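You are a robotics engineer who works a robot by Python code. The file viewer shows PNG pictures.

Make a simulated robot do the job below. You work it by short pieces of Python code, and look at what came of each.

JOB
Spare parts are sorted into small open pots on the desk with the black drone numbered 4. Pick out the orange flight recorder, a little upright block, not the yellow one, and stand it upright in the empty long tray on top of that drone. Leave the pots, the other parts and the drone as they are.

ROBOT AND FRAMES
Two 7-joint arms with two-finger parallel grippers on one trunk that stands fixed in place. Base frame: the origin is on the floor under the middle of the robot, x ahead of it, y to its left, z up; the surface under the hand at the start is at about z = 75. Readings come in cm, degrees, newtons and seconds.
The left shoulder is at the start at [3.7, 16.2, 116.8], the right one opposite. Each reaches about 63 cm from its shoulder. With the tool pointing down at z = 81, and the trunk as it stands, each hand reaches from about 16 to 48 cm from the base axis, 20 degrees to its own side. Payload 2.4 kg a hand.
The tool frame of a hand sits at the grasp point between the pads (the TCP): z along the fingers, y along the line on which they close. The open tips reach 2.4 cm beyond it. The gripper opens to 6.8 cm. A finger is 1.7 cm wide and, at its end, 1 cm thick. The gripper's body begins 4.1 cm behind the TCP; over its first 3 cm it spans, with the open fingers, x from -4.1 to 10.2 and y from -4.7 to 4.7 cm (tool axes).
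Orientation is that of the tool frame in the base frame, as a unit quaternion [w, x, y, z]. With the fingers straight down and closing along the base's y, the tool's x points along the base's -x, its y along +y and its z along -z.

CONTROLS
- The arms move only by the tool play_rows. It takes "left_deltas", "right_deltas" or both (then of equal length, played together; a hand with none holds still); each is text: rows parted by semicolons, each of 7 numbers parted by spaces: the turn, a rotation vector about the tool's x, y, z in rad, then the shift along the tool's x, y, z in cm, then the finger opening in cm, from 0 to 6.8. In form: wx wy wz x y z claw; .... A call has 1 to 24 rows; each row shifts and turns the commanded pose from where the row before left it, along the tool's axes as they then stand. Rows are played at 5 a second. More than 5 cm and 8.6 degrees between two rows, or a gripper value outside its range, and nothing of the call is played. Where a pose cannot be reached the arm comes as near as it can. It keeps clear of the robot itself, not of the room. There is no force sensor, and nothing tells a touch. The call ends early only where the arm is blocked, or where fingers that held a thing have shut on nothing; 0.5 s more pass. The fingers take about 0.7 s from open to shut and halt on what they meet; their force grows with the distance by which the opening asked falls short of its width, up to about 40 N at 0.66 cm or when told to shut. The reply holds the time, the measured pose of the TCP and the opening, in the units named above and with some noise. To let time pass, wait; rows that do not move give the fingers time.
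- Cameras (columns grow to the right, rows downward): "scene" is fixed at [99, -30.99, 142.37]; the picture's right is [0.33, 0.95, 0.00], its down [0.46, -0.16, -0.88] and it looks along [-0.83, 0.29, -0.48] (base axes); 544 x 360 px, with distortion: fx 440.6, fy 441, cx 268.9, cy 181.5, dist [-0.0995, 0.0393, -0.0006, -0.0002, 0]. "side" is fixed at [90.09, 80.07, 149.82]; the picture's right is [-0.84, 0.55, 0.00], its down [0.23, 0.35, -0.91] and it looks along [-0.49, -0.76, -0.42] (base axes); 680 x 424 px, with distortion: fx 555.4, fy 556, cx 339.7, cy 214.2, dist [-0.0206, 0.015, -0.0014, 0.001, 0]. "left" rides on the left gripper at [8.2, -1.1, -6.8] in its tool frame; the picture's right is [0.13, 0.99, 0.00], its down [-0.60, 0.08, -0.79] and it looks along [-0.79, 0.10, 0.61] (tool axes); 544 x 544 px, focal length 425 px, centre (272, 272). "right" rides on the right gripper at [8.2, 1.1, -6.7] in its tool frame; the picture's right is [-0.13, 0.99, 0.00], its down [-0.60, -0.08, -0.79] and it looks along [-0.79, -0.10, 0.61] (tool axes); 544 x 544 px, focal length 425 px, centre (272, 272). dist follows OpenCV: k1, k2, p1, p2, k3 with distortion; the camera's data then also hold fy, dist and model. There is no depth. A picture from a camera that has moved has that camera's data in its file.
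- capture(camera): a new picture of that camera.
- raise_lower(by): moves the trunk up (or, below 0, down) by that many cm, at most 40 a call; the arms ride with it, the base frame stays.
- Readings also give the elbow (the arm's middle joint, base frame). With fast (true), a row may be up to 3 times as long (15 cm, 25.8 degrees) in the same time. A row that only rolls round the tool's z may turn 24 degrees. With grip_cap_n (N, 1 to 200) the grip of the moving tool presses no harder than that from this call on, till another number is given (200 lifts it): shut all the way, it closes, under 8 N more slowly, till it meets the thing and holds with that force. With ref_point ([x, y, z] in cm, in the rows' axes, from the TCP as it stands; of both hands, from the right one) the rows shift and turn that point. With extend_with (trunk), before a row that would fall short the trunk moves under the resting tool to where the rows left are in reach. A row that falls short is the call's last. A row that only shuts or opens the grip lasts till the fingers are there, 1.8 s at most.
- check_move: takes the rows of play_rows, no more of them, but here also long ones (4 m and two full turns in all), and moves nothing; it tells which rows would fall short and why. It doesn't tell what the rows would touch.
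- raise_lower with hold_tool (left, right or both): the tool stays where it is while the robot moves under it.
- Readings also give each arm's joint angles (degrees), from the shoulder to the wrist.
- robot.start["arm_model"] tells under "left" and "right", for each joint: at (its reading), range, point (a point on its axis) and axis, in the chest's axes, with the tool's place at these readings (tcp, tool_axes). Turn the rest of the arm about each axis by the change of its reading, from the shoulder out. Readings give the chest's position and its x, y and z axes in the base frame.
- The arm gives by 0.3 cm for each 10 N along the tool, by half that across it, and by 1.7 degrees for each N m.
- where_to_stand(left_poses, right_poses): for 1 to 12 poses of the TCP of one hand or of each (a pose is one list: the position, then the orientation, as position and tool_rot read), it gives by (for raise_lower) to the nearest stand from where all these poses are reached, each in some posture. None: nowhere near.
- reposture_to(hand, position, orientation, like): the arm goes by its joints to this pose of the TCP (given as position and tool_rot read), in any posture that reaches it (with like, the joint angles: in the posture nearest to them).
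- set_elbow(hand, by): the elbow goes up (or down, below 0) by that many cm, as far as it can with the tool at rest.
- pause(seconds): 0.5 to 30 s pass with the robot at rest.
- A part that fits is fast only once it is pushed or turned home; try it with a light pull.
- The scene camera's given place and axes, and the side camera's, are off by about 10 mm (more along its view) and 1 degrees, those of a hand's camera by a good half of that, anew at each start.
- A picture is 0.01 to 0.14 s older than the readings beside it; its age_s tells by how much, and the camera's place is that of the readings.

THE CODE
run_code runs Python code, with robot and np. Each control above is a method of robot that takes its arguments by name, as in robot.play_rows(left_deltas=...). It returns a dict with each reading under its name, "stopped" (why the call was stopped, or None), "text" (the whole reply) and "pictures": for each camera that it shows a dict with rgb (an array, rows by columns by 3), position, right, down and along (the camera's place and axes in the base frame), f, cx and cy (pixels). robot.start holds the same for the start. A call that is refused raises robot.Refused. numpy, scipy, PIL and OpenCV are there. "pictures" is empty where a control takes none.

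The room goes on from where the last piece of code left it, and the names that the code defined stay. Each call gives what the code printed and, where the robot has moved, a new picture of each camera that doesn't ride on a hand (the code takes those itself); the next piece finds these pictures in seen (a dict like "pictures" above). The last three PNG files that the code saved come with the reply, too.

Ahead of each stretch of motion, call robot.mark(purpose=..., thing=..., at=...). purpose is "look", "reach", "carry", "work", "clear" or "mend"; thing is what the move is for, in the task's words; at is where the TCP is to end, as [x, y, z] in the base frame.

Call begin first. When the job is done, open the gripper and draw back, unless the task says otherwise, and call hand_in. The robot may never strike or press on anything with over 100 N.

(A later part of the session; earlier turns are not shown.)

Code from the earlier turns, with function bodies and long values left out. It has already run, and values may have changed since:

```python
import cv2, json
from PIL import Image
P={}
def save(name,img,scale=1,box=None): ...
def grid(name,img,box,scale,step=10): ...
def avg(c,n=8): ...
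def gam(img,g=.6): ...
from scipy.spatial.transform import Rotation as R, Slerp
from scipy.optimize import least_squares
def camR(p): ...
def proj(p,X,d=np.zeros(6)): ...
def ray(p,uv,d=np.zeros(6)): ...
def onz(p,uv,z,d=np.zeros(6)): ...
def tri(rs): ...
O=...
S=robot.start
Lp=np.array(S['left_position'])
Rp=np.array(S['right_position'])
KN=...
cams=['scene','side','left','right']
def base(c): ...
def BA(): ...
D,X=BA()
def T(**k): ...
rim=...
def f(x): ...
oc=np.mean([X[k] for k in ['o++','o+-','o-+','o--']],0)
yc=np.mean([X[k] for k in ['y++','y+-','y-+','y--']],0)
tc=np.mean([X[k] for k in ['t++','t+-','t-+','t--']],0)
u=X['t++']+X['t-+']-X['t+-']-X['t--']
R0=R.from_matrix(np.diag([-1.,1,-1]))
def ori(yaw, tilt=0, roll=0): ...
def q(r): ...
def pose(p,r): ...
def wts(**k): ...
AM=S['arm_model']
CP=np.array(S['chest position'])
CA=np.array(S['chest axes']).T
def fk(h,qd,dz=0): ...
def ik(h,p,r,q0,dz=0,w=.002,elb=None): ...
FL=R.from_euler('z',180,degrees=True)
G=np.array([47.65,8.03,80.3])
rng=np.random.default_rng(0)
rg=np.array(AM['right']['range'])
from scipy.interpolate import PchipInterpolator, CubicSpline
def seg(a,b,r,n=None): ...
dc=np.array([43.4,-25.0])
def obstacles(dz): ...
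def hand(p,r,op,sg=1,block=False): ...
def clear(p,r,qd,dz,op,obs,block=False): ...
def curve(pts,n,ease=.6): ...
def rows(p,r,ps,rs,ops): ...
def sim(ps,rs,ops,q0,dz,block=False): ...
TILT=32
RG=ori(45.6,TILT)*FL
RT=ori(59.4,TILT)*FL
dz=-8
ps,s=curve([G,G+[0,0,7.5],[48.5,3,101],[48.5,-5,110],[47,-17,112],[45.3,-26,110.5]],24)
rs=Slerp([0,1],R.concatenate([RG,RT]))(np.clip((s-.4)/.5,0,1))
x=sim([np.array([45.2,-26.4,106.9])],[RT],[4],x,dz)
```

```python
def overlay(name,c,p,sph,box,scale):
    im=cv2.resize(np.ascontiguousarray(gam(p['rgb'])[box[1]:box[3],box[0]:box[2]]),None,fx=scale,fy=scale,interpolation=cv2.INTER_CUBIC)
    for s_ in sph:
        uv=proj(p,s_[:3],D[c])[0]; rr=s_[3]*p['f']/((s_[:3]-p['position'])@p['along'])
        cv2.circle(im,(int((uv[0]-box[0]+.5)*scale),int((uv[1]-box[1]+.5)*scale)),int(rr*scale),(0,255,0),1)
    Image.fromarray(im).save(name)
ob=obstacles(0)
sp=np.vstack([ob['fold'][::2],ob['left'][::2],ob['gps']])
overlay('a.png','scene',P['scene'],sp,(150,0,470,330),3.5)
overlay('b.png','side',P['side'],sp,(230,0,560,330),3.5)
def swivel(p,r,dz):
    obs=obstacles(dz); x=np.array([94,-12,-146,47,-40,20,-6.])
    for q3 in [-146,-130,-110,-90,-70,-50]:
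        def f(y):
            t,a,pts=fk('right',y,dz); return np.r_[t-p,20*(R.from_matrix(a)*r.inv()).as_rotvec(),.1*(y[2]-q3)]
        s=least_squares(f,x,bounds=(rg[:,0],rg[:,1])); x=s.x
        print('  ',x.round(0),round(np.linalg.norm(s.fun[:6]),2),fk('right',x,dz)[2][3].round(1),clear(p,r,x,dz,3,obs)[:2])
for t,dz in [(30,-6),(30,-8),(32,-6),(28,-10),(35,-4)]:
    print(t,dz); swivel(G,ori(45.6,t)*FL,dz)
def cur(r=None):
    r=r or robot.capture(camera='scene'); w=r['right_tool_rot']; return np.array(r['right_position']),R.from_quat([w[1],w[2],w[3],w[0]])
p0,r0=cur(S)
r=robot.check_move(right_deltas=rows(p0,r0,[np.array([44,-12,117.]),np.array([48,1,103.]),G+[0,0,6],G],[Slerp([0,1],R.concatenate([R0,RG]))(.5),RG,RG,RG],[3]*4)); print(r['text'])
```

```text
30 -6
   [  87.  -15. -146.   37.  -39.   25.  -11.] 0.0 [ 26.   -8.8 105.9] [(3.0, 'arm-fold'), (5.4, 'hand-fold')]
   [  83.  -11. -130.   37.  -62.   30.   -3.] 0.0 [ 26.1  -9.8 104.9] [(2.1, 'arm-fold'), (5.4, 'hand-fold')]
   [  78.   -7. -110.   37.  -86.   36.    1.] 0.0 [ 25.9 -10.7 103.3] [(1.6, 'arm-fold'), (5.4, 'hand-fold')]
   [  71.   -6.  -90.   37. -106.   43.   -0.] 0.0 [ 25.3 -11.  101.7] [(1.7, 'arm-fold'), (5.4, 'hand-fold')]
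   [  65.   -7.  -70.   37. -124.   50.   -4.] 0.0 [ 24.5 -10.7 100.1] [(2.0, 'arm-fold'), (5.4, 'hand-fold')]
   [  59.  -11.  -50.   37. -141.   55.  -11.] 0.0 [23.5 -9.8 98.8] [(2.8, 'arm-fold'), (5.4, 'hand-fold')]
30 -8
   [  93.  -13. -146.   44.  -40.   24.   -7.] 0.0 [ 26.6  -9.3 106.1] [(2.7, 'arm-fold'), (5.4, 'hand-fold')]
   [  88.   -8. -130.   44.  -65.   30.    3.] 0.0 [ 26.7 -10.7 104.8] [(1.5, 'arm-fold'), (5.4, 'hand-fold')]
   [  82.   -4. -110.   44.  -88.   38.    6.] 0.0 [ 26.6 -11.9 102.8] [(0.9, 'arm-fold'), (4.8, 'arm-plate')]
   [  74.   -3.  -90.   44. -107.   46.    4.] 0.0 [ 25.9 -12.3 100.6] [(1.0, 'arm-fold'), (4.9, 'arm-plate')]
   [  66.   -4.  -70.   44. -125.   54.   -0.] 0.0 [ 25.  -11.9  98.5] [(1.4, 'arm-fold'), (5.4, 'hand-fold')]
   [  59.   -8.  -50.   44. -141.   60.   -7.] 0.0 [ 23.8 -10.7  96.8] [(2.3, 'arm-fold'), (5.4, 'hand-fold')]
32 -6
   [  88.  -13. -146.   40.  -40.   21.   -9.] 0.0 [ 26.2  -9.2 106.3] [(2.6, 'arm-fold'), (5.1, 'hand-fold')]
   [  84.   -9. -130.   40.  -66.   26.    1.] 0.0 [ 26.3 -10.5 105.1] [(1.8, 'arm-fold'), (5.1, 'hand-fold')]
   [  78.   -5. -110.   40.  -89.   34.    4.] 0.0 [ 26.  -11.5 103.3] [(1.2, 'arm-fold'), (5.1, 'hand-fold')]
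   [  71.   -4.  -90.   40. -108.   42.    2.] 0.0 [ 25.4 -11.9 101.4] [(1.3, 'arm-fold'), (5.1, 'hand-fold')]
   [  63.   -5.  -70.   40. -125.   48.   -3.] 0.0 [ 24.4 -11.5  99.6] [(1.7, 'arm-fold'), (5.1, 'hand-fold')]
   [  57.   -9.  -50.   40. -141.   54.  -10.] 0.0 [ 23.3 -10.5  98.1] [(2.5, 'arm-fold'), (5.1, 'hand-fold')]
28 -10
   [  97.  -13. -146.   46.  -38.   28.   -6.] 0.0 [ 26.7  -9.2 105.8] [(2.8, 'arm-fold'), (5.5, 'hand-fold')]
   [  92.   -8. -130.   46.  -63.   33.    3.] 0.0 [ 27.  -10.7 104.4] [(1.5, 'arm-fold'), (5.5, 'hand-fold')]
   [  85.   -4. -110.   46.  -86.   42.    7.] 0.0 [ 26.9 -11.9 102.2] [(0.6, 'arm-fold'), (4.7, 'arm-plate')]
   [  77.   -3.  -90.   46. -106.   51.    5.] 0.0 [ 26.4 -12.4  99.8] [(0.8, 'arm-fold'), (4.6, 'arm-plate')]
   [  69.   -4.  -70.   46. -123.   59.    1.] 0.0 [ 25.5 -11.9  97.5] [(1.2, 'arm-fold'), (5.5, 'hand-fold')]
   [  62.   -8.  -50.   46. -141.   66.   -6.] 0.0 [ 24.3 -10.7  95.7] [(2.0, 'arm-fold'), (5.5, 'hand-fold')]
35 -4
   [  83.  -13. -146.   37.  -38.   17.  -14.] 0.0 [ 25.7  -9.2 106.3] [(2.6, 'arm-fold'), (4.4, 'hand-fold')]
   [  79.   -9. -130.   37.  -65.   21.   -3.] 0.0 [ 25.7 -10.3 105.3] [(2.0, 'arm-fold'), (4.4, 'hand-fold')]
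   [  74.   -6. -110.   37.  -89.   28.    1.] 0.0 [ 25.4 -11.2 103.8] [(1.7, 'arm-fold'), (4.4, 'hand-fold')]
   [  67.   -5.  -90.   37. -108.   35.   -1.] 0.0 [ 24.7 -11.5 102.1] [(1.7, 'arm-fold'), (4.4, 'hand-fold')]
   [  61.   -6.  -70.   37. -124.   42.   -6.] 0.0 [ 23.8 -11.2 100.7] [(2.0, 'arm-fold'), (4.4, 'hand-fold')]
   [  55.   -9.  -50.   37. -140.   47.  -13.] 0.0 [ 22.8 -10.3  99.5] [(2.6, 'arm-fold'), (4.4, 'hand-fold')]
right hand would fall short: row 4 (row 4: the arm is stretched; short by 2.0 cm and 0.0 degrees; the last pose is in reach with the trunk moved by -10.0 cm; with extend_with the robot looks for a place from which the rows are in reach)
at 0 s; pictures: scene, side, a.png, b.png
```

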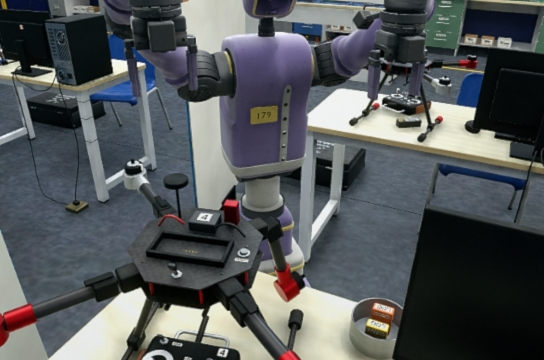

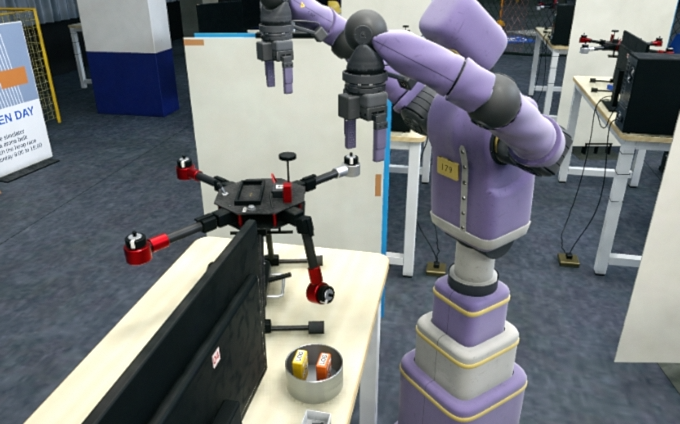

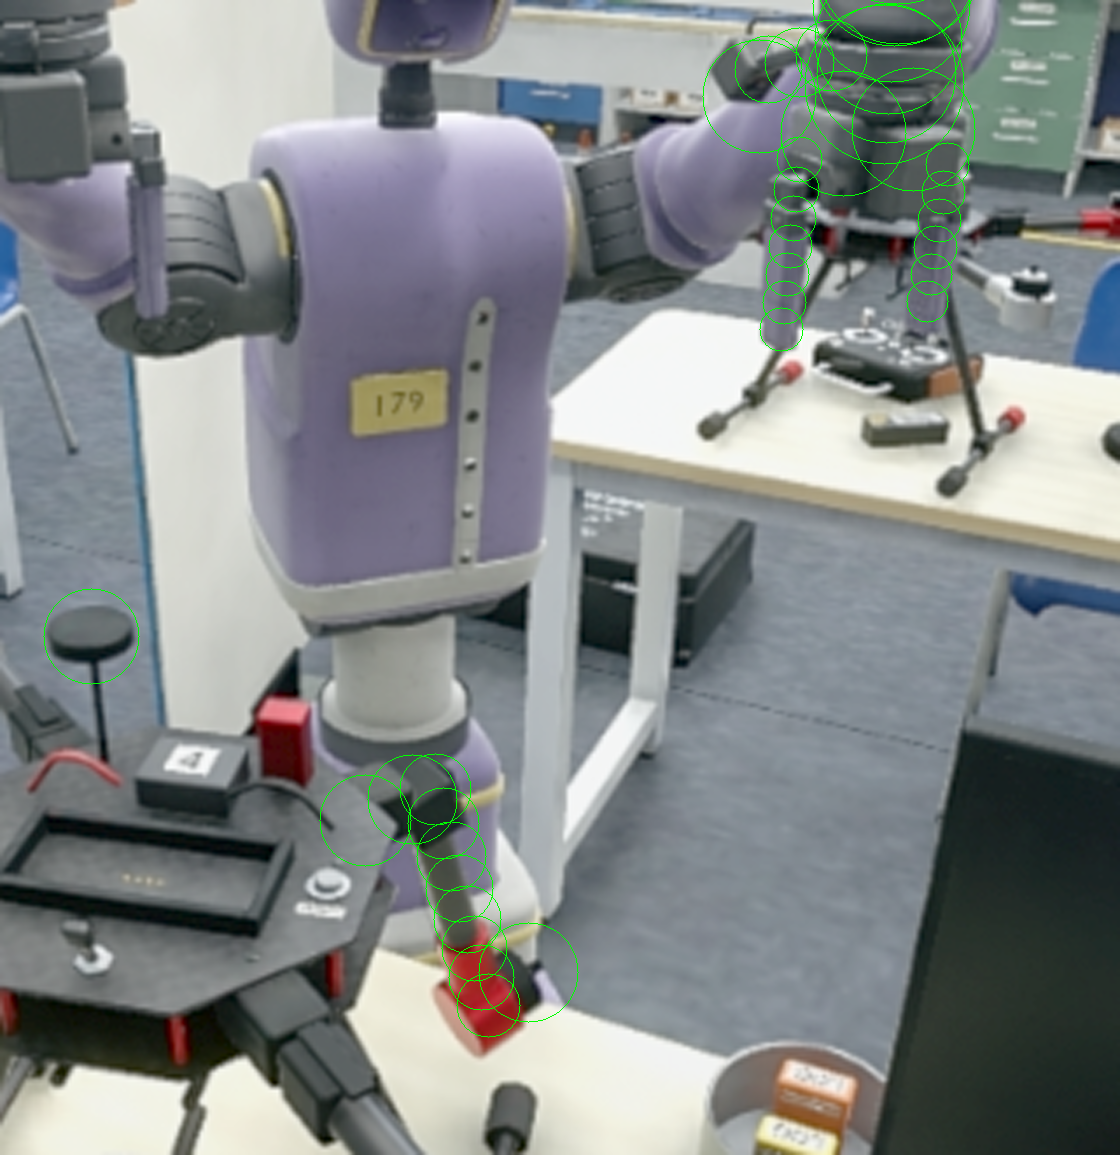

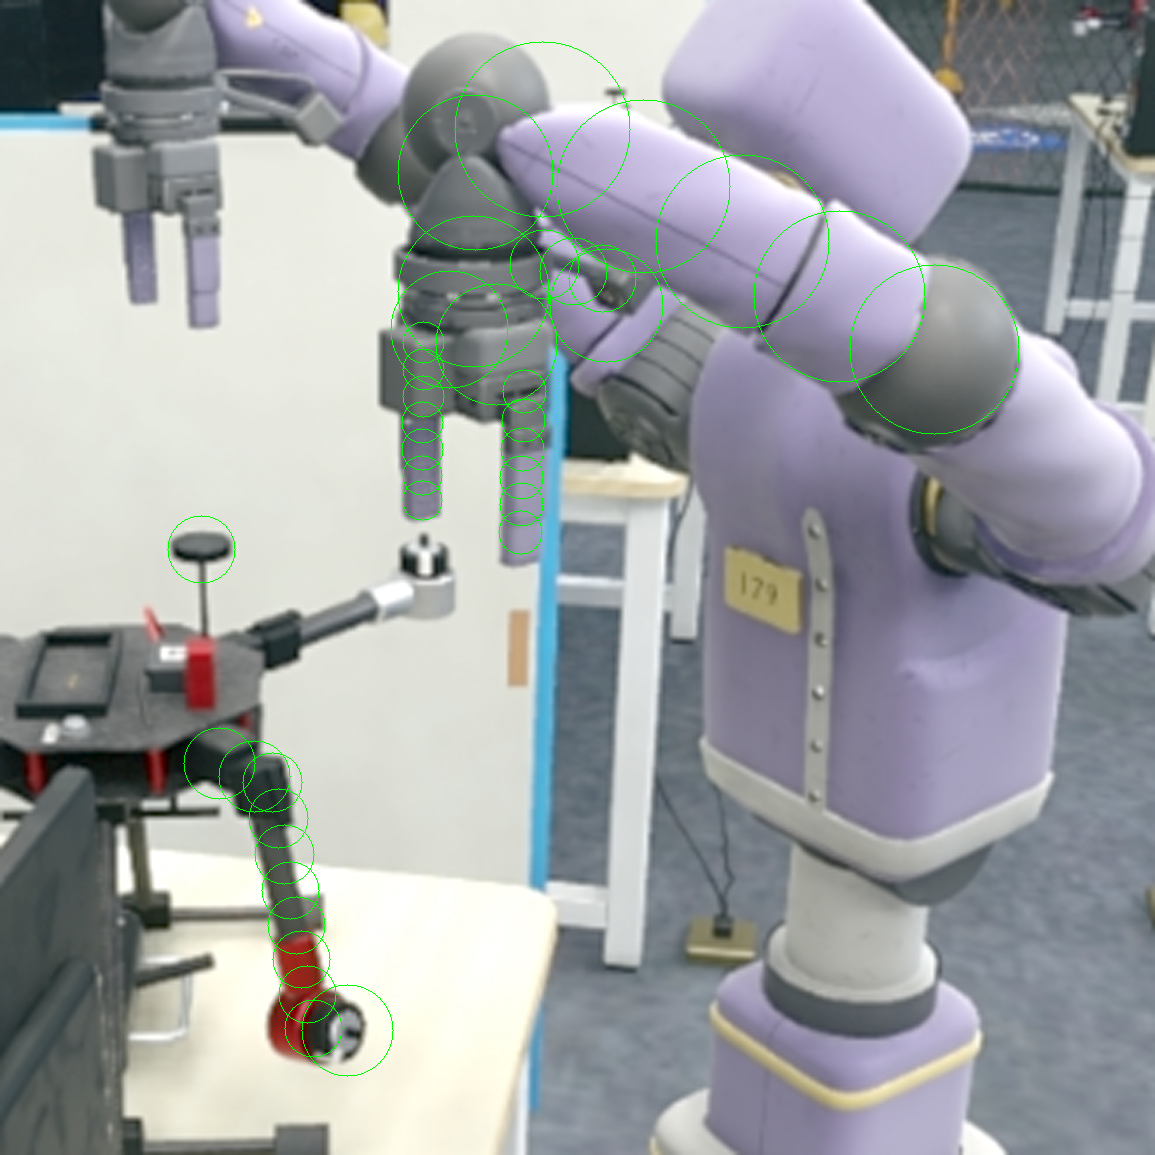

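```python
robot.mark(purpose='reach',thing='orange flight recorder',at=[float(a) for a in G])
r=robot.raise_lower(by=-7); print(r['text']); last=r
p0,r0=cur(r)
print(robot.check_move(right_deltas=rows(p0,r0,[np.array([43,-12,115.]),np.array([48,1,102.]),G+[0,0,6],G,G-[0,0,.7]],[Slerp([0,1],R.concatenate([R0,RG]))(.5),RG,RG,RG,RG],[3]*5))['text'])
```

```text
time_s: 1.4
left_position: [40.23, 9.3, 115.99]
left_tool_rot: [0.0, -0.001, 1.0, 0.001]
left_opening: 6.8
left_joint angles: [128.8, 19.7, -88.7, 60.5, -67.9, 115.1, -133.8]
left_elbow: [24.28, 21.69, 122.42]
right_position: [36.75, -26.43, 119.4]
right_tool_rot: [-0.001, 0.0, 1.0, 0.001]
right_opening: 6.8
right_joint angles: [151.5, 39.6, -122.0, 60.7, -57.6, 115.5, -163.3]
right_elbow: [17.11, -29.75, 125.41]
trunk travel left (down, up): [-31.2, 53.7]
chest position: [3.24, -0.07, 109.91]
chest axes: [[0.9937, 0.0001, -0.1118], [0.0, 1.0, 0.0009], [0.1118, -0.0009, 0.9937]]
every row is in reach
at 1 s; pictures: scene, side
```

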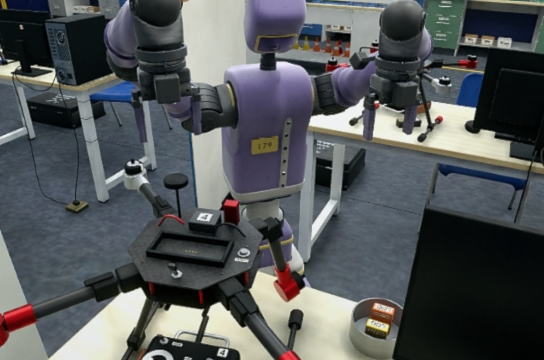

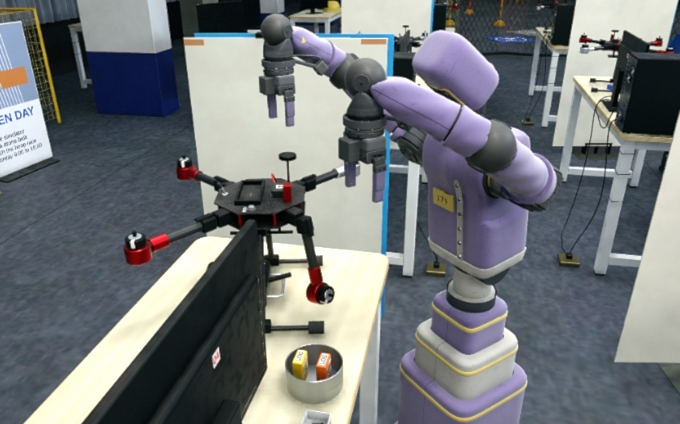

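```python
def upd(r):
    global CP,CA,Lp,last,LQ
    last=r; CP=np.array(r['chest position']); CA=np.array(r['chest axes']).T; Lp=np.array(r['left_position']); S['left_joint angles']=r['left_joint angles']
S=dict(robot.start); upd(last)
def hand(p,r,op,sg=1,block=False):
    L=[]
    for s in (-1,1): L+=seg([0,s*(op/2+.5),1.6],[0,s*(op/2+.5),-6],1.)
    L+=seg([0,-1.8,-7],[0,1.8,-7],2.7)+[np.r_[-2.6,0,-6.3,2.5]]+seg([0,0,-9],[0,0,-16.6],3.4)+[np.r_[8.9,1.1*sg,-7.5,2.4]]+seg([3,0,-10],[8,sg,-8.5],1.6)
    L=np.array(L); L[:,:3]=r.apply(L[:,:3])+p; L=list(L)
    if block: L+=seg(p+[0,0,-3.6],p,2.4)
    return L
TILT=28
RG=ori(45.6,TILT)*FL; RT=ori(59.4,TILT)*FL
p0,r0=cur(last)
W1=np.array([47.3,2.0,100.])
N=20
ps1,s=curve([p0,[42,-16.5,116.5],[46,-5.5,109.5],W1],N,.5)
rs1=Slerp([0,1],R.concatenate([r0,RG]))(.8*np.arange(1,N+1)/N+.2*s)
op1=np.linspace(6.8,3.0,N+1)[1:]
x=sim(ps1,rs1,op1,last['right_joint angles'],0)
PRE=G+[-.6,-.6,5.2]
ps2,s=curve([W1,[47.2,6,92],PRE],9)
x=sim(ps2,[RG]*9,[3]*9,x,0)
rw=rows(p0,r0,ps1,rs1,op1)
print(robot.check_move(right_deltas=rw+'; '+rows(W1,RG,[PRE,G,G-[0,0,.6]],[RG]*3,[3]*3))['text'])
swivel(G,RG,0)
```

```text
[ 37.3 -25.5 119.2] [ 149.   37. -123.   56.  -55.  115. -159.] 0.0 [ 18. -29. 125.] [(6.1, 'hand-gps'), (10.9, 'hand-red'), (11.5, 'arm-warm')]
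[ 38.  -24.3 119. ] [ 148.   35. -123.   54.  -53.  114. -152.] 0.0 [ 19. -28. 125.] [(5.5, 'hand-gps'), (10.4, 'hand-red'), (11.6, 'arm-warm')]
[ 38.7 -23.  118.7] [ 146.   32. -123.   52.  -50.  113. -145.] 0.0 [ 19. -27. 125.] [(5.0, 'hand-gps'), (9.9, 'hand-red'), (11.7, 'arm-warm')]
[ 39.6 -21.5 118.3] [ 145.   30. -123.   50.  -48.  111. -138.] 0.0 [ 20. -26. 125.] [(4.9, 'hand-gps'), (9.6, 'hand-red'), (11.8, 'arm-warm')]
[ 40.4 -19.9 117.8] [ 143.   28. -123.   49.  -46.  109. -130.] 0.0 [ 21. -26. 125.] [(5.2, 'hand-gps'), (9.1, 'hand-red'), (11.9, 'arm-warm')]
[ 41.3 -18.1 117.1] [ 142.   26. -123.   49.  -43.  107. -122.] 0.0 [ 21. -25. 125.] [(6.1, 'hand-gps'), (7.8, 'hand-red'), (12.0, 'arm-warm')]
[ 42.1 -16.3 116.4] [ 140.   25. -123.   49.  -41.  104. -114.] 0.0 [ 22. -24. 124.] [(6.9, 'hand-red'), (7.4, 'hand-gps'), (11.6, 'hand-plate')]
[ 42.9 -14.4 115.6] [ 139.   23. -124.   50.  -39.  100. -105.] 0.0 [ 22. -24. 124.] [(6.4, 'hand-red'), (9.1, 'hand-gps'), (10.7, 'hand-plate')]
[ 43.7 -12.5 114.5] [ 138.   21. -124.   51.  -37.   95.  -97.] 0.0 [ 23. -23. 124.] [(6.5, 'hand-red'), (8.7, 'hand-left'), (9.8, 'hand-fold')]
[ 44.4 -10.5 113.3] [ 137.   20. -125.   53.  -36.   90.  -88.] 0.0 [ 23. -22. 124.] [(6.5, 'hand-left'), (7.3, 'hand-red'), (8.8, 'hand-fold')]
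[ 45.1  -8.6 112. ] [ 136.   19. -125.   55.  -35.   85.  -80.] 0.0 [ 24. -22. 123.] [(5.0, 'hand-left'), (7.9, 'hand-fold'), (8.6, 'hand-red')]
[ 45.7  -6.9 110.7] [ 135.   17. -126.   57.  -34.   79.  -72.] 0.0 [ 24. -21. 123.] [(4.0, 'hand-left'), (7.6, 'hand-fold'), (9.7, 'hand-plate')]
[ 46.1  -5.3 109.3] [ 134.   16. -128.   60.  -33.   73.  -63.] 0.0 [ 24. -21. 123.] [(3.8, 'hand-left'), (7.6, 'hand-fold'), (9.7, 'hand-red')]
[ 46.4  -3.8 107.8] [ 134.   15. -129.   63.  -33.   67.  -55.] 0.0 [ 24. -20. 123.] [(4.0, 'hand-left'), (8.1, 'hand-fold'), (9.7, 'hand-red')]
[ 46.7  -2.4 106.3] [ 134.   13. -131.   66.  -32.   61.  -47.] 0.0 [ 25. -20. 123.] [(4.6, 'hand-left'), (8.7, 'hand-fold'), (9.0, 'hand-mon')]
[ 46.9  -1.2 104.9] [ 133.   11. -133.   68.  -32.   55.  -39.] 0.0 [ 25. -19. 123.] [(5.2, 'hand-left'), (7.5, 'hand-mon'), (7.8, 'hand-fold')]
[ 47.1  -0.2 103.4] [ 133.    9. -136.   71.  -31.   50.  -31.] 0.0 [ 25. -18. 123.] [(5.7, 'hand-left'), (6.3, 'hand-mon'), (7.1, 'arm-left')]
[ 47.2   0.7 102.1] [ 133.    7. -138.   72.  -31.   44.  -24.] 0.0 [ 25. -17. 123.] [(5.3, 'hand-mon'), (5.4, 'hand-left'), (6.1, 'arm-left')]
[ 47.3   1.4 101. ] [ 133.    5. -141.   74.  -30.   40.  -17.] 0.0 [ 25. -17. 123.] [(4.5, 'hand-mon'), (4.9, 'hand-left'), (5.2, 'arm-left')]
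[ 47.3   2.  100. ] [ 134.    2. -143.   76.  -28.   35.  -10.] 0.0 [ 25. -16. 123.] [(4.1, 'hand-mon'), (4.3, 'hand-left'), (4.4, 'arm-left')]
[47.3  2.6 99.1] [ 132.    1. -144.   75.  -29.   34.   -9.] 0.0 [ 25. -15. 122.] [(3.9, 'arm-left'), (4.0, 'hand-left'), (4.1, 'hand-mon')]
[47.3  3.4 97.8] [ 131.   -1. -144.   74.  -29.   32.   -8.] 0.0 [ 26. -14. 122.] [(3.3, 'arm-left'), (3.6, 'hand-left'), (4.2, 'hand-mon')]
[47.3  4.3 96.1] [ 128.   -3. -145.   73.  -29.   30.   -7.] 0.0 [ 26. -13. 121.] [(3.0, 'arm-left'), (3.3, 'hand-left'), (4.4, 'hand-mon')]
[47.2  5.2 94.1] [ 125.   -6. -146.   72.  -29.   28.   -6.] 0.0 [ 26. -12. 119.] [(3.5, 'arm-left'), (3.8, 'hand-left'), (4.7, 'hand-mon')]
[47.2  6.  92. ] [ 122.   -8. -147.   70.  -31.   26.   -5.] 0.0 [ 27. -12. 118.] [(4.2, 'arm-left'), (4.9, 'hand-left'), (5.1, 'hand-mon')]
[47.2  6.6 90. ] [ 118.   -9. -147.   67.  -34.   25.   -2.] 0.0 [ 27. -11. 116.] [(5.2, 'arm-left'), (5.4, 'hand-mon'), (6.4, 'arm-fold')]
[47.1  7.  88.1] [ 114.  -10. -147.   65.  -37.   24.   -0.] 0.0 [ 28. -11. 115.] [(5.6, 'hand-mon'), (5.7, 'arm-fold'), (6.3, 'arm-left')]
[47.1  7.3 86.5] [ 111.  -10. -147.   63.  -40.   23.    1.] 0.0 [ 28. -10. 114.] [(5.0, 'arm-fold'), (5.8, 'hand-mon'), (6.2, 'hand-fold')]
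[47.   7.4 85.5] [ 109.  -11. -147.   61.  -41.   22.    2.] 0.0 [ 28. -10. 113.] [(4.5, 'arm-fold'), (5.9, 'hand-fold'), (5.9, 'hand-mon')]
every row is in reach
   [  94.  -14. -146.   45.  -43.   25.   -3.] 0.0 [ 27.5  -9.1 106.9] [(2.7, 'arm-fold'), (5.6, 'hand-fold')]
   [  90.   -9. -130.   45.  -68.   31.    6.] 0.0 [ 27.7 -10.6 105.5] [(1.4, 'arm-fold'), (5.6, 'arm-plate')]
   [  83.   -4. -110.   45.  -91.   39.    9.] 0.0 [ 27.4 -11.9 103.4] [(0.4, 'arm-fold'), (4.5, 'arm-plate')]
   [  75.   -3.  -90.   45. -109.   48.    6.] 0.0 [ 26.7 -12.3 101.1] [(0.8, 'arm-fold'), (4.6, 'arm-plate')]
   [  67.   -4.  -70.   45. -126.   56.    1.] 0.0 [ 25.7 -11.9  98.9] [(1.3, 'arm-fold'), (5.6, 'arm-plate')]
   [  59.   -9.  -50.   45. -143.   62.   -6.] 0.0 [ 24.4 -10.6  97.1] [(2.2, 'arm-fold'), (5.6, 'hand-fold')]
at 1 s; pictures: scene, side
```

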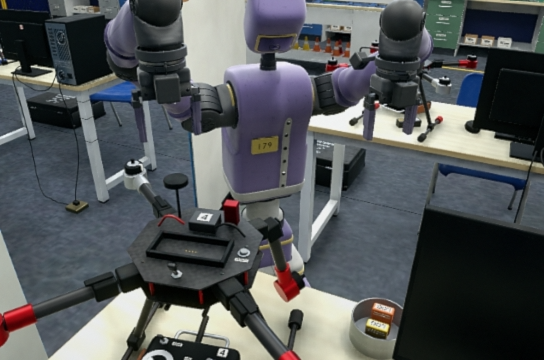

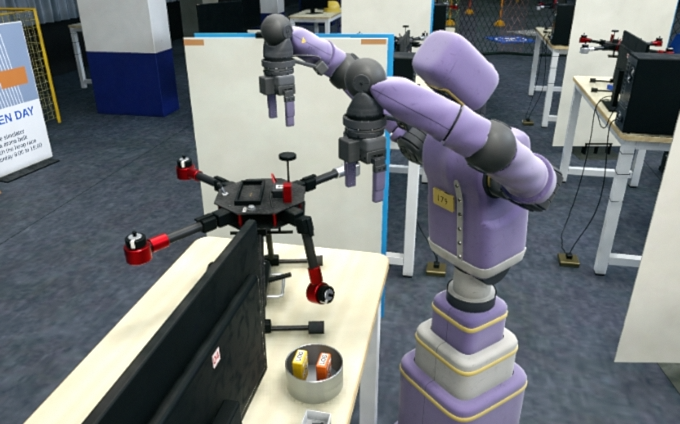

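```python
robot.mark(purpose='reach',thing='orange flight recorder',at=[float(a) for a in G])
r=robot.play_rows(right_deltas=rw); print(r['text']); upd(r)
P['right1']=avg('right',4)
def marks(name,p,d,pts,scale=2,box=(0,0,544,544),g=.8):
    im=cv2.resize(np.ascontiguousarray(gam(p['rgb'],g)[box[1]:box[3],box[0]:box[2]]),None,fx=scale,fy=scale,interpolation=cv2.INTER_CUBIC)
    for uv in proj(p,np.array(pts),d): cv2.circle(im,(int((uv[0]-box[0]+.5)*scale),int((uv[1]-box[1]+.5)*scale)),2,(0,255,0),-1)
    Image.fromarray(im).save(name)
blk=[X[a+b] for a in 'oy' for b in ['++','+-','-+','--']]
marks('a.png',P['right1'],D['right'],blk)
```

```text
time_s: 6.8
left_position: [40.23, 9.45, 115.89]
left_tool_rot: [-0.001, -0.001, 1.0, 0.001]
left_opening: 6.8
left_joint angles: [128.8, 19.8, -88.7, 60.7, -67.9, 115.1, -133.7]
left_elbow: [24.28, 21.69, 122.42]
right_position: [47.18, 2.16, 100.0]
right_tool_rot: [-0.095, 0.894, 0.376, 0.225]
right_opening: 2.89
right_joint angles: [128.2, 9.9, -129.3, 78.7, -53.2, 41.1, 6.2]
right_elbow: [25.68, -18.31, 121.25]
right joints allow a turn about the tool's z of: [180.0, -180.0]
trunk travel left (down, up): [-31.2, 53.7]
chest position: [3.26, 0.13, 109.83]
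chest axes: [[0.9936, 0.0, -0.1126], [0.0, 1.0, -0.0004], [0.1126, 0.0004, 0.9936]]
at 7 s; pictures: scene, side, a.png
```

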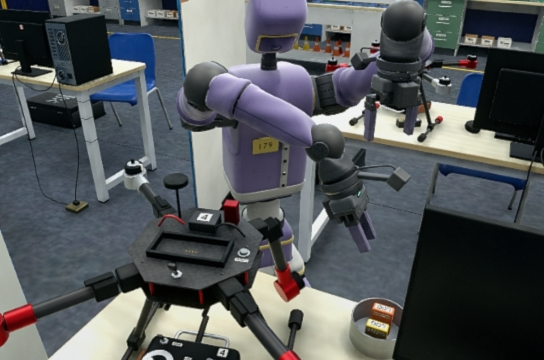

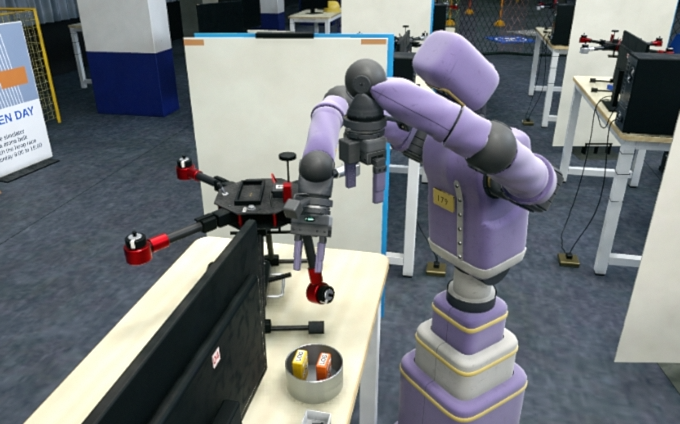

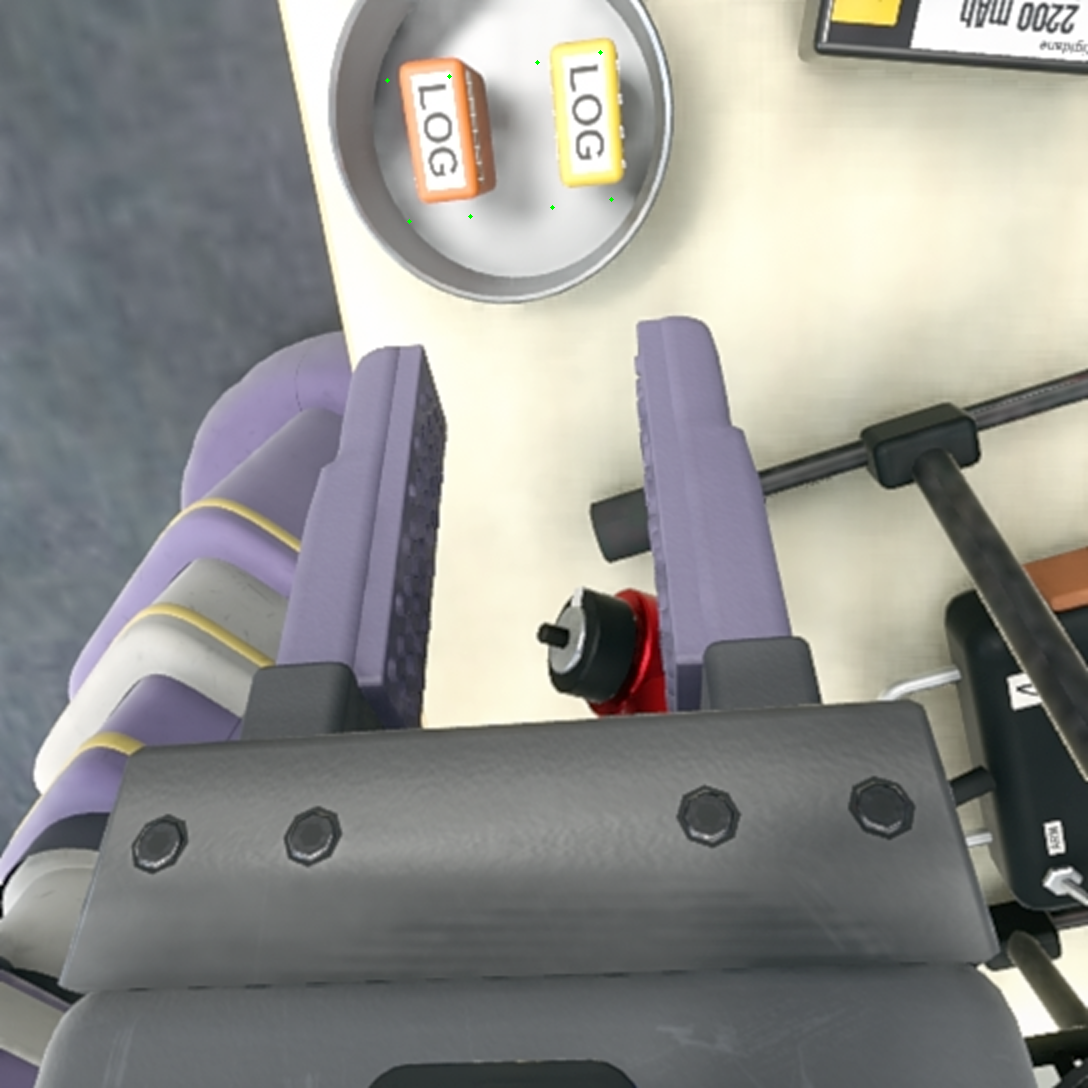

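```python
grid('a.png',P['right1']['rgb'],(155,0,345,160),7)
a=cv2.resize(gam(P['right1']['rgb'],.8)[140:380,80:460],None,fx=3,fy=3,interpolation=cv2.INTER_CUBIC)
b=cv2.resize(gam(P['right']['rgb'],.8)[140:380,80:460],None,fx=3,fy=3,interpolation=cv2.INTER_CUBIC)
Image.fromarray(np.vstack([a,b])).save('b.png')
P['scene1']=avg('scene',6);P['side1']=avg('side',6)
a=np.hstack([cv2.resize(gam(P['scene1']['rgb'])[190:270,325:395],None,fx=10,fy=10,interpolation=cv2.INTER_CUBIC),cv2.resize(gam(P['side1']['rgb'])[210:290,275:345],None,fx=10,fy=10,interpolation=cv2.INTER_CUBIC)])
Image.fromarray(a).save('c.png')
def meanpose(n=10):
    rr=[robot.capture(camera='right') for i in range(n)]
    ps=[cur(x) for x in rr]
    print('sd',np.std([p for p,_ in ps],0),'open',np.mean([x['right_opening'] for x in rr]))
    p=np.mean([p for p,_ in ps],0); r=R.concatenate([x for _,x in ps]).mean()
    print('cam in tool',r.inv().apply(np.mean([x['pictures']['right']['position'] for x in rr],0)-p))
    return p,r
p1,r1=meanpose(); print(p1,np.degrees((r1*RG.inv()).as_rotvec()))
```

```text
Traceback (most recent call last):
  File "code13", line 16, in <module>
    p1,r1=meanpose(); print(p1,np.degrees((r1*RG.inv()).as_rotvec()))
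          ~~~~~~~~^^
  File "code13", line 11, in meanpose
    ps=[cur(x) for x in rr]
        ~~~^^^
  File "code9", line 22, in cur
    r=r or robot.capture(camera='scene'); w=r['right_tool_rot']; return np.array(r['right_position']),R.from_quat([w[1],w[2],w[3],w[0]])
                                            ~^^^^^^^^^^^^^^^^^^
KeyError: 'right_tool_rot'
at 7 s; pictures: a.png, b.png, c.png
```

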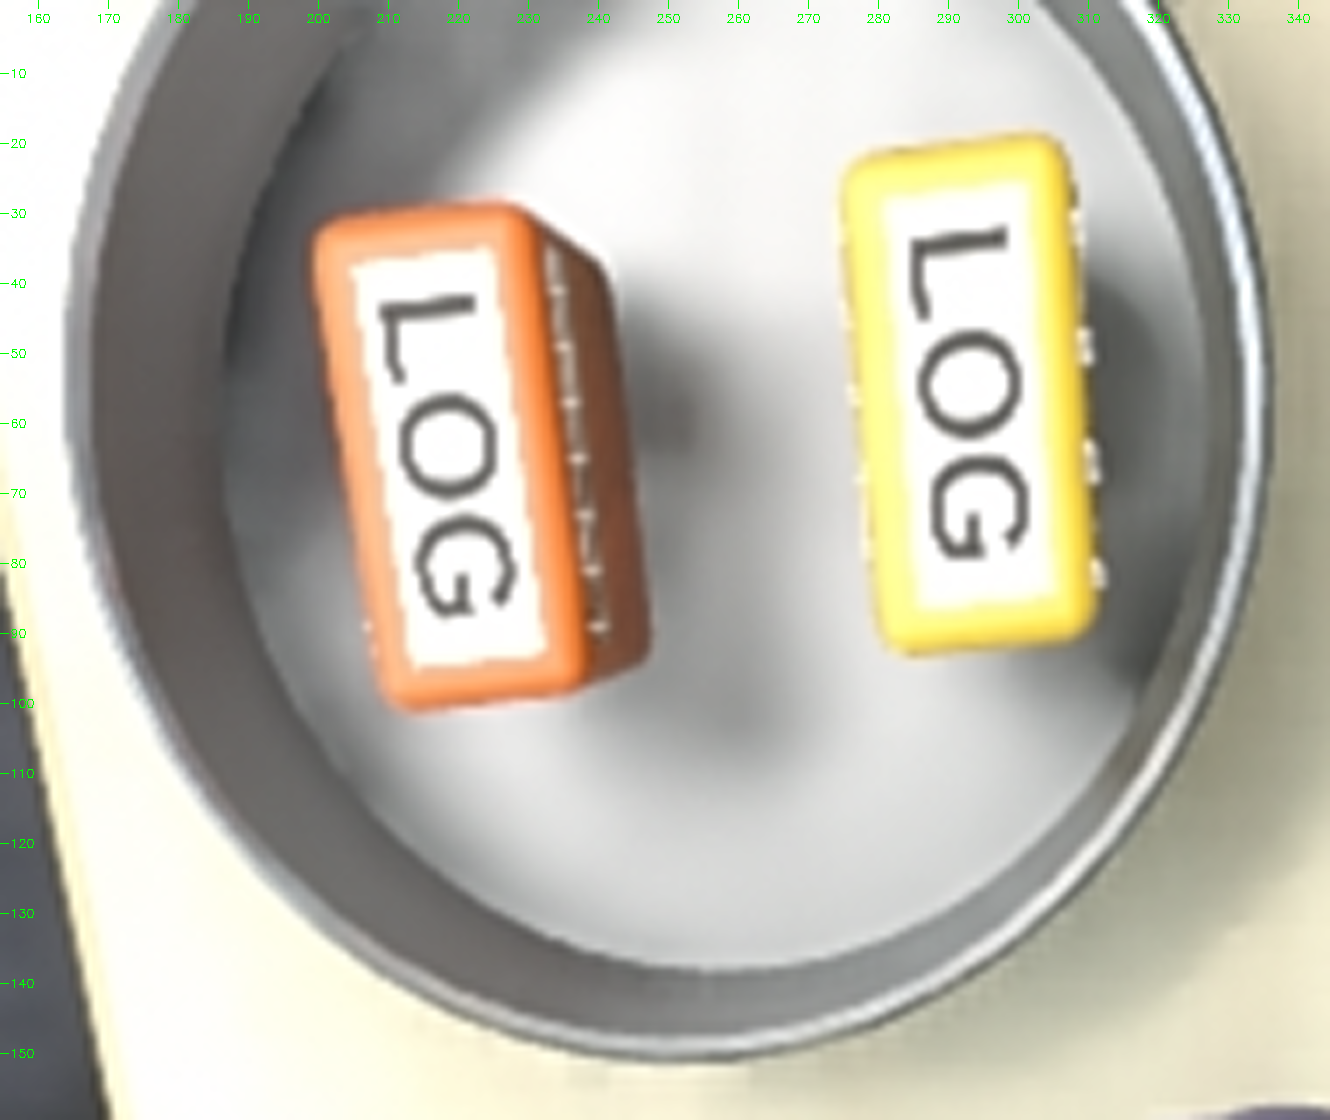

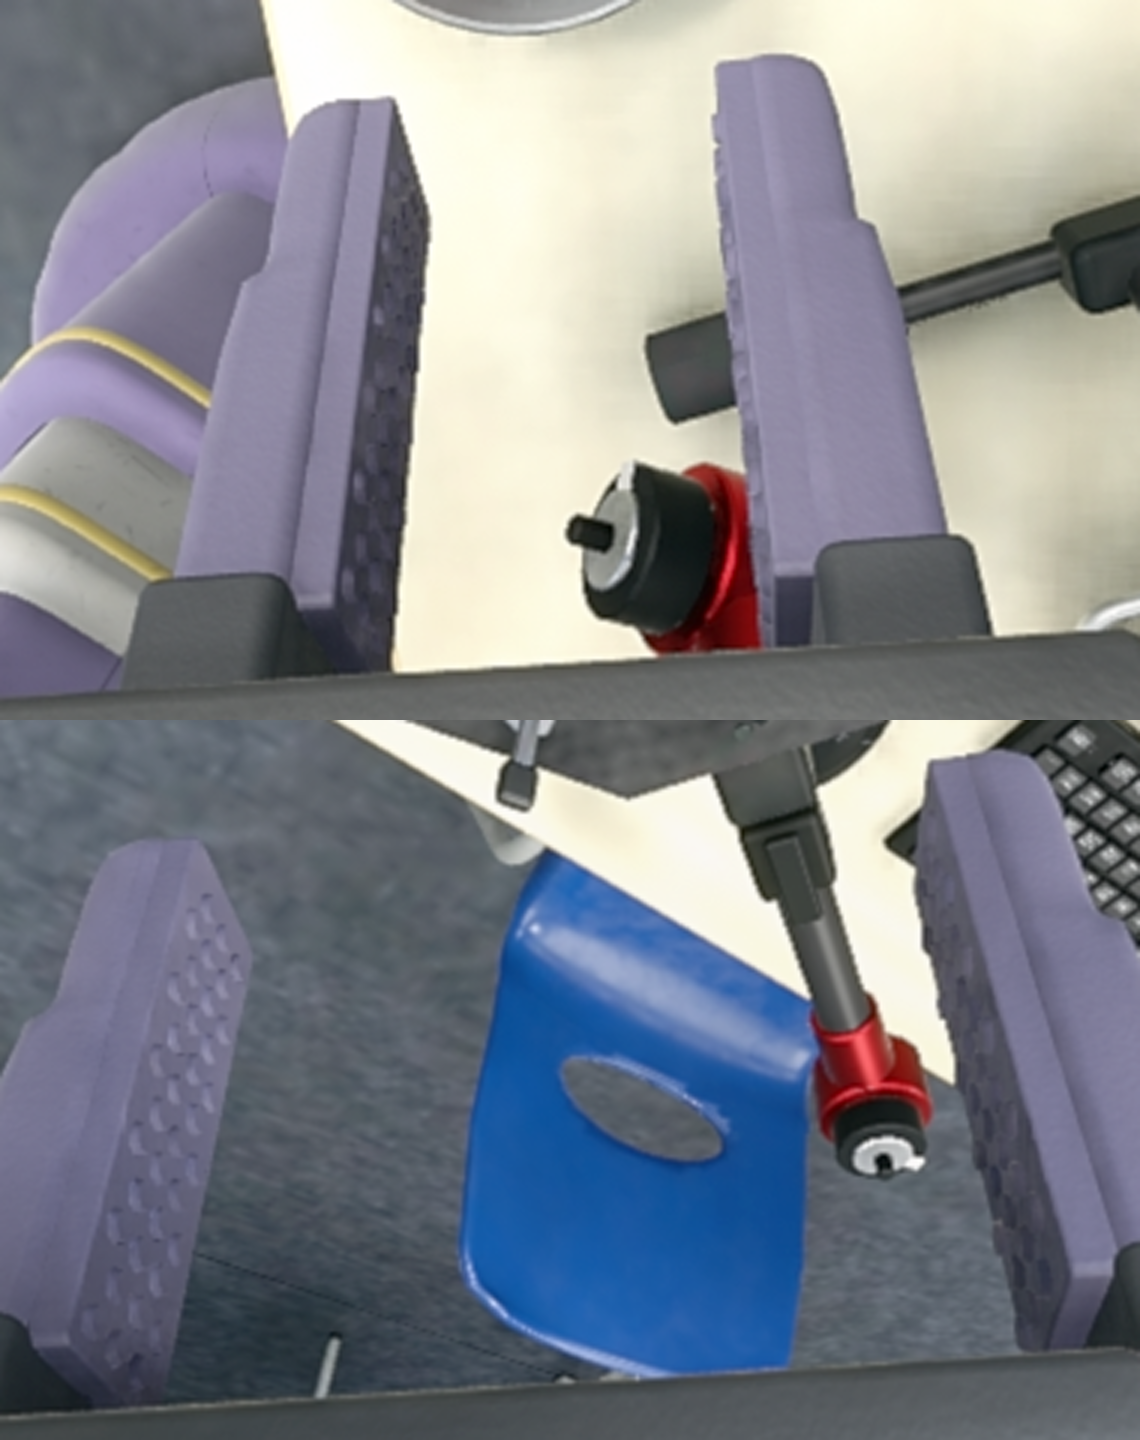

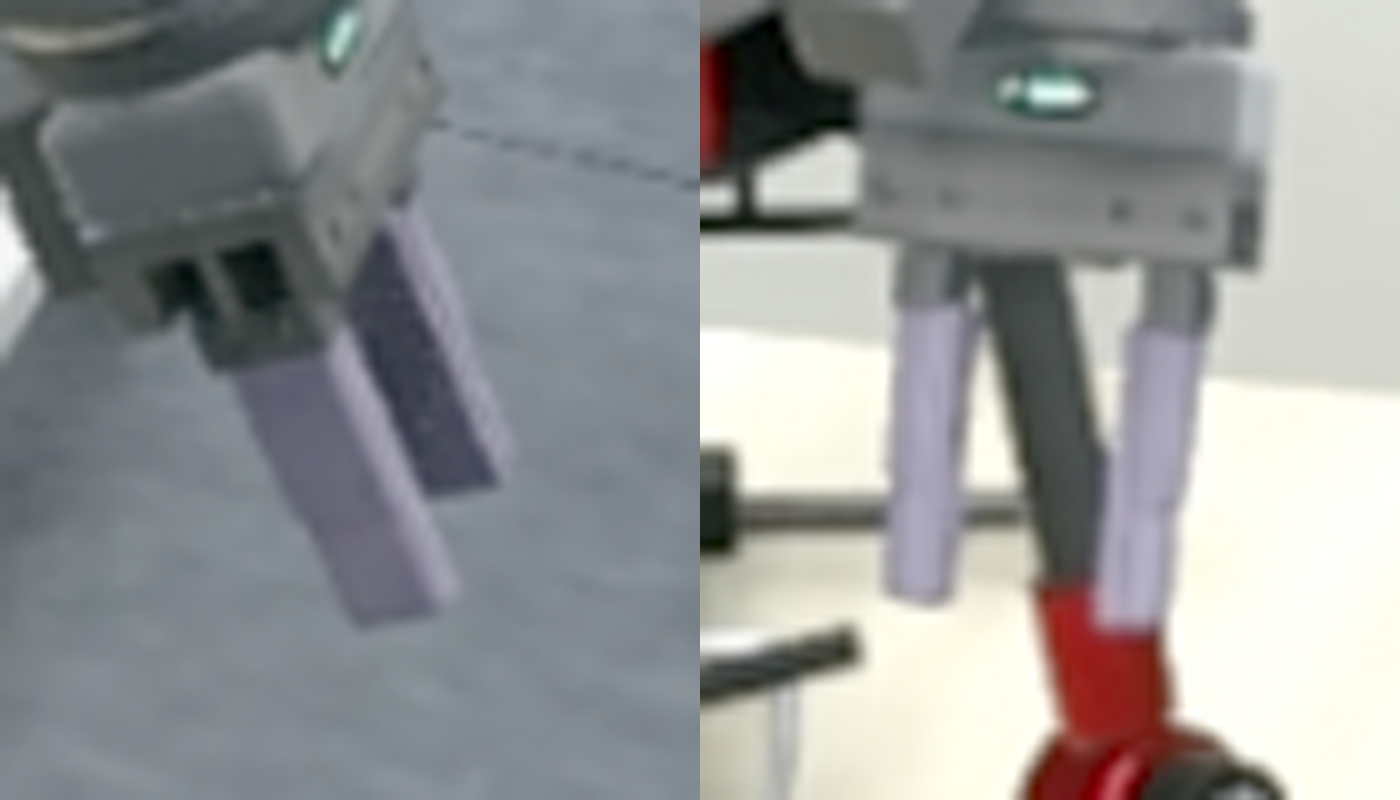

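```python
CT=dict(position=np.array([8.2,1.07,-6.75]),right=np.array([-0.129,0.9916,0]),down=np.array([-0.6050,-0.0787,-0.7923]),along=np.array([-0.7857,-0.1022,0.6101]),f=424.8,cx=272.,cy=272.)
def toolpose(p):
    r=R.from_matrix(camR(p)@camR(CT).T); return p['position']-r.apply(CT['position']),r
for k in ['right','right1']:
    p,r=toolpose(P[k]); print(k,P[k]['position'],p,np.round(q(r),4).tolist())
print(np.round(q(RG),4).tolist(), P['left']['position'])
print([robot.capture(camera='right')['pictures']['right']['position'] for i in range(3)])
g=lambda x,y:(155+x/7-.5,y/7-.5)
for k,uv in {'o-+':g(313,222),'o++':g(528,200),'o--':g(390,714),'o+-':g(589,690),'y-+':g(840,157),'y++':g(1062,131),'y--':g(884,658),'y+-':g(1096,636)}.items(): O[k]['right1']=uv
O['bat1']['right1']=(454.5,23.5)
p1,r1=toolpose(P['right1']); pr0,_=toolpose(P['right']); pl0=P['left']['position']+[8.2,1.07,-6.75]
KN=[(pr0+[0,-3.9,-2.4],KN[0][1]),(pr0+[0,3.9,-2.4],KN[1][1]),(pl0+[0,-3.9,-2.4],KN[2][1]),(pl0+[0,3.9,-2.4],KN[3][1]),
 (p1+r1.apply([.85,2.0,2.4]),dict(side=(275+21.7-.5,210+60.3-.5),scene=(325+45.3-.5,190+60.6-.5))),
 (p1+r1.apply([.85,-2.0,2.4]),dict(side=(275+42.7-.5,210+63.3-.5),scene=(325+51.0-.5,190+47.4-.5)))]
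FO=[(1,-1,0,0,(210.5,171.8)),(1,1,0,0,(318.5,160.5)),(-1,-1,0,0,(223.2,211.2)),(1,-1,1,0,(190.5,342.2)),(1,1,1,0,(338.2,331.8)),
    (1,-1,0,1,(147.2,179.5)),(-1,-1,0,1,(163.8,217.8)),(1,1,0,1,(390.2,152.8)),(1,-1,1,1,(102.8,347.8)),(1,1,1,1,(437.2,322.2))]
def BA(show=None):
    names=list(O); X0=np.array([tri([ray(P[c],uv) for c,uv in O[n].items()]) for n in names])
    def fr(x):
        fx,zt,zr,o0,o1=x[24:29]
        return np.concatenate([proj(CT,np.array([sx*fx,sy*[o0,o1][io]/2,[zt,zr][iz]]),x[18:24])[0]-uv for sx,sy,iz,io,uv in FO])
    def res(x):
        D={c:x[6*i:6*i+6] for i,c in enumerate(cams)}; X=x[29:].reshape(-1,3); r=[]
        for n,Xn in zip(names,X):
            for c,uv in O[n].items(): r+=list((proj(P[c],Xn,D[base(c)])[0]-uv)/(.7 if base(c) in('scene','side') else 1.2))
        for Xn,ob in KN:
            for c,uv in ob.items(): r+=list((proj(P[c],Xn,D[base(c)])[0]-uv)/1.)
        for c in cams:
            s=np.array([.6,.6,1,.6,.6,.6])*(1 if c in('scene','side') else .6); r+=list(D[c]/s)
        r+=list(fr(x)/1.)+list((x[24:29]-[.85,2.4,-3,2.95,6.8])/[.05,.08,3,.1,.05])
        return np.array(r)
    s=least_squares(res,np.r_[np.zeros(24),.85,2.4,-3,3,6.8,X0.ravel()],loss='soft_l1',f_scale=2)
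    D={c:s.x[6*i:6*i+6] for i,c in enumerate(cams)}; X=dict(zip(names,s.x[29:].reshape(-1,3)))
    for c in cams: print(c,D[c])
    print(s.x[24:29],fr(s.x))
    for n in names:
        if show is None or n[0] in show: print(n,X[n],[ (c,(proj(P[c],X[n],D[base(c)])[0]-uv).round(1).tolist()) for c,uv in O[n].items()])
    for Xn,ob in KN: print([ (c,(proj(P[c],Xn,D[base(c)])[0]-uv).round(1).tolist()) for c,uv in ob.items()])
    return D,X
D,X=BA()
def rect(a):
    c=np.mean([X[a+k] for k in ['++','+-','-+','--']],0); u=(X[a+'++']+X[a+'-+']-X[a+'+-']-X[a+'--'])/2; v=(X[a+'++']-X[a+'-+']+X[a+'+-']-X[a+'--'])/2
    print(a,c,np.degrees(np.arctan2(u[1],u[0])).round(1),np.linalg.norm(u).round(2),np.linalg.norm(v).round(2)); return c
oc=rect('o');yc=rect('y');tc=rect('t')
```

```text
right [ 28.58 -25.51 133.06] [ 36.78 -26.58 126.31] [0.0002, -0.0004, 1.0, -0.0002]
right1 [ 50.91   4.46 109.73] [47.29  2.32 99.92] [-0.0943, 0.8947, 0.3751, 0.2233]
[-0.0937, 0.8945, 0.376, 0.223] [ 32.     8.25 129.68]
[array([ 50.91,   4.46, 109.73]), array([ 50.91,   4.46, 109.73]), array([ 50.91,   4.46, 109.73])]
scene [-1.21 -0.42 -0.64 -0.29 -0.1  -0.08]
side [-0.57 -0.51  0.12 -0.14 -0.22  0.3 ]
left [ 0.02 -0.13  0.91  0.06 -0.17  0.28]
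right [-0.05  0.27 -0.43 -0.31  0.67  0.28]
[ 0.8   2.31 -3.05  3.02  6.84] [ 0.43 -0.01 -0.3  -0.16 -0.27  0.64  0.86 -0.72  0.82 -0.63 -1.41 -0.77 -0.06 -0.18 -1.75  0.05  0.15 -0.15 -0.07  2.12]
pins [ 45.48 -26.33 101.86] [('right', [-0.2, -0.2]), ('scene', [0.2, -0.1]), ('side', [-0.2, -0.0])]
bind [ 48.59 -19.05 102.54] [('right', [0.2, 0.1]), ('scene', [-0.2, -0.0]), ('side', [0.0, 0.2])]
label [ 49.92 -19.73 101.88] [('right', [0.2, 0.2]), ('scene', [-0.1, 0.1]), ('side', [0.2, -0.0])]
nut [ 50.29 -29.21 102.17] [('right', [-0.6, 0.3]), ('scene', [0.2, -0.1]), ('side', [0.2, 0.3])]
red [ 40.26 -18.6  105.8 ] [('right', [0.0, -0.2]), ('scene', [0.1, 0.1]), ('side', [-0.2, -0.3])]
A [ 53.98 -26.57 101.73] [('right', [0.8, -0.1]), ('scene', [-0.4, -0.2]), ('side', [-0.3, 0.3])]
B [ 49.89 -33.65 101.65] [('right', [-0.6, 0.1]), ('scene', [0.3, 0.0])]
C [ 42.1  -35.54 101.72] [('right', [-0.4, 0.1]), ('scene', [0.3, 0.0])]
D [ 45.1  -14.78 101.72] [('right', [0.4, -0.3]), ('scene', [-0.1, 0.3]), ('side', [-0.3, -0.4])]
t+- [ 44.78 -32.82 102.92] [('right', [-0.1, -0.2]), ('scene', [0.1, 0.0]), ('side', [-0.2, -0.1])]
t++ [ 50.9  -22.61 102.91] [('right', [1.1, -0.1]), ('scene', [-0.6, 0.0]), ('side', [-0.2, 0.1])]
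t-+ [ 46.1  -19.83 102.99] [('right', [0.6, -0.1]), ('scene', [-0.2, 0.4]), ('side', [-0.0, -0.4])]
t-- [ 40.13 -29.97 102.91] [('right', [0.3, 0.2]), ('scene', [-0.2, 0.2]), ('side', [0.4, -0.1])]
box++ [ 42.34 -21.8  103.47] [('right', [0.1, 0.6]), ('scene', [-0.3, 0.1]), ('side', [0.9, 0.2])]
box+- [ 40.05 -25.59 103.5 ] [('right', [-0.3, 0.0]), ('scene', [0.2, -0.0])]
gps [ 35.78 -26.45 109.16] [('scene', [0.0, 0.1]), ('side', [0.0, -0.1])]
baty [60.    0.52 77.96] [('left', [0.0, -0.0]), ('right', [0.0, 0.0])]
bat1 [59.65 -1.66 78.06] [('left', [-0.2, -0.4]), ('right', [0.4, -0.6]), ('right1', [0.4, -0.2])]
bat2 [62.17  0.03 77.82] [('left', [0.0, -0.1]), ('right', [0.0, 0.1])]
bat3 [65.86 -5.15 77.93] [('left', [0.0, -0.3]), ('right', [0.0, 0.3])]
bat4 [63.42 -6.83 77.95] [('left', [0.0, -0.3]), ('right', [0.0, 0.3])]
esc [73.22 -3.56 76.94] [('left', [0.0, -0.1]), ('right', [0.0, 0.1])]
y++ [53.6   5.88 81.21] [('left', [-0.1, -0.7]), ('side', [-0.0, -0.4]), ('scene', [-0.2, 0.2]), ('right1', [-0.1, -0.6])]
y-+ [52.26  7.2  81.26] [('left', [0.4, -0.2]), ('side', [-0.1, -0.5]), ('scene', [-0.1, 0.4]), ('right1', [-0.2, -0.1])]
y+- [50.81  3.02 81.1 ] [('left', [0.5, 0.5]), ('side', [0.0, 0.2]), ('scene', [-0.1, -0.1]), ('right1', [0.2, 0.4])]
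y-- [49.48  4.38 81.2 ] [('side', [0.1, 0.3]), ('scene', [0.4, -0.2]), ('right1', [0.4, 0.4])]
o++ [50.33  9.08 81.1 ] [('left', [0.1, 0.5]), ('side', [0.0, 0.1]), ('scene', [-0.0, -0.0]), ('right1', [-0.1, 0.3])]
o-+ [49.05 10.43 81.24] [('side', [-0.1, -0.1]), ('scene', [-0.2, 0.2]), ('right1', [-0.3, -0.1])]
o+- [47.57  6.29 81.14] [('side', [0.0, 0.3]), ('scene', [0.4, -0.3]), ('right1', [0.4, 0.4])]
o-- [46.24  7.62 81.23] [('side', [-0.5, 0.2]), ('scene', [0.0, -0.1]), ('right1', [-0.4, 0.3])]
p1 [55.31 14.07 77.26] [('left', [-0.5, 0.4]), ('side', [0.3, 0.1])]
p2 [52.16 17.16 77.11] [('left', [-0.5, 0.4]), ('side', [0.4, 0.1])]
[('scene', [1.2, -0.8]), ('side', [0.7, 0.6])]
[('scene', [-0.9, -0.7]), ('side', [0.3, 0.4])]
[('scene', [-0.3, 0.5]), ('side', [0.2, -0.2])]
[('scene', [-0.8, -0.3]), ('side', [-0.4, -0.3])]
[('side', [-0.8, 0.1]), ('scene', [0.8, -0.4])]
[('side', [-0.4, -0.7]), ('scene', [0.9, -0.3])]
o [48.3   8.36 81.18] 45.2 3.95 1.88
y [51.53  5.12 81.19] 45.5 3.98 1.89
t [ 45.48 -26.31 102.93] 59.3 11.84 5.5
at 7 s; pictures: none, as the robot has not moved
```

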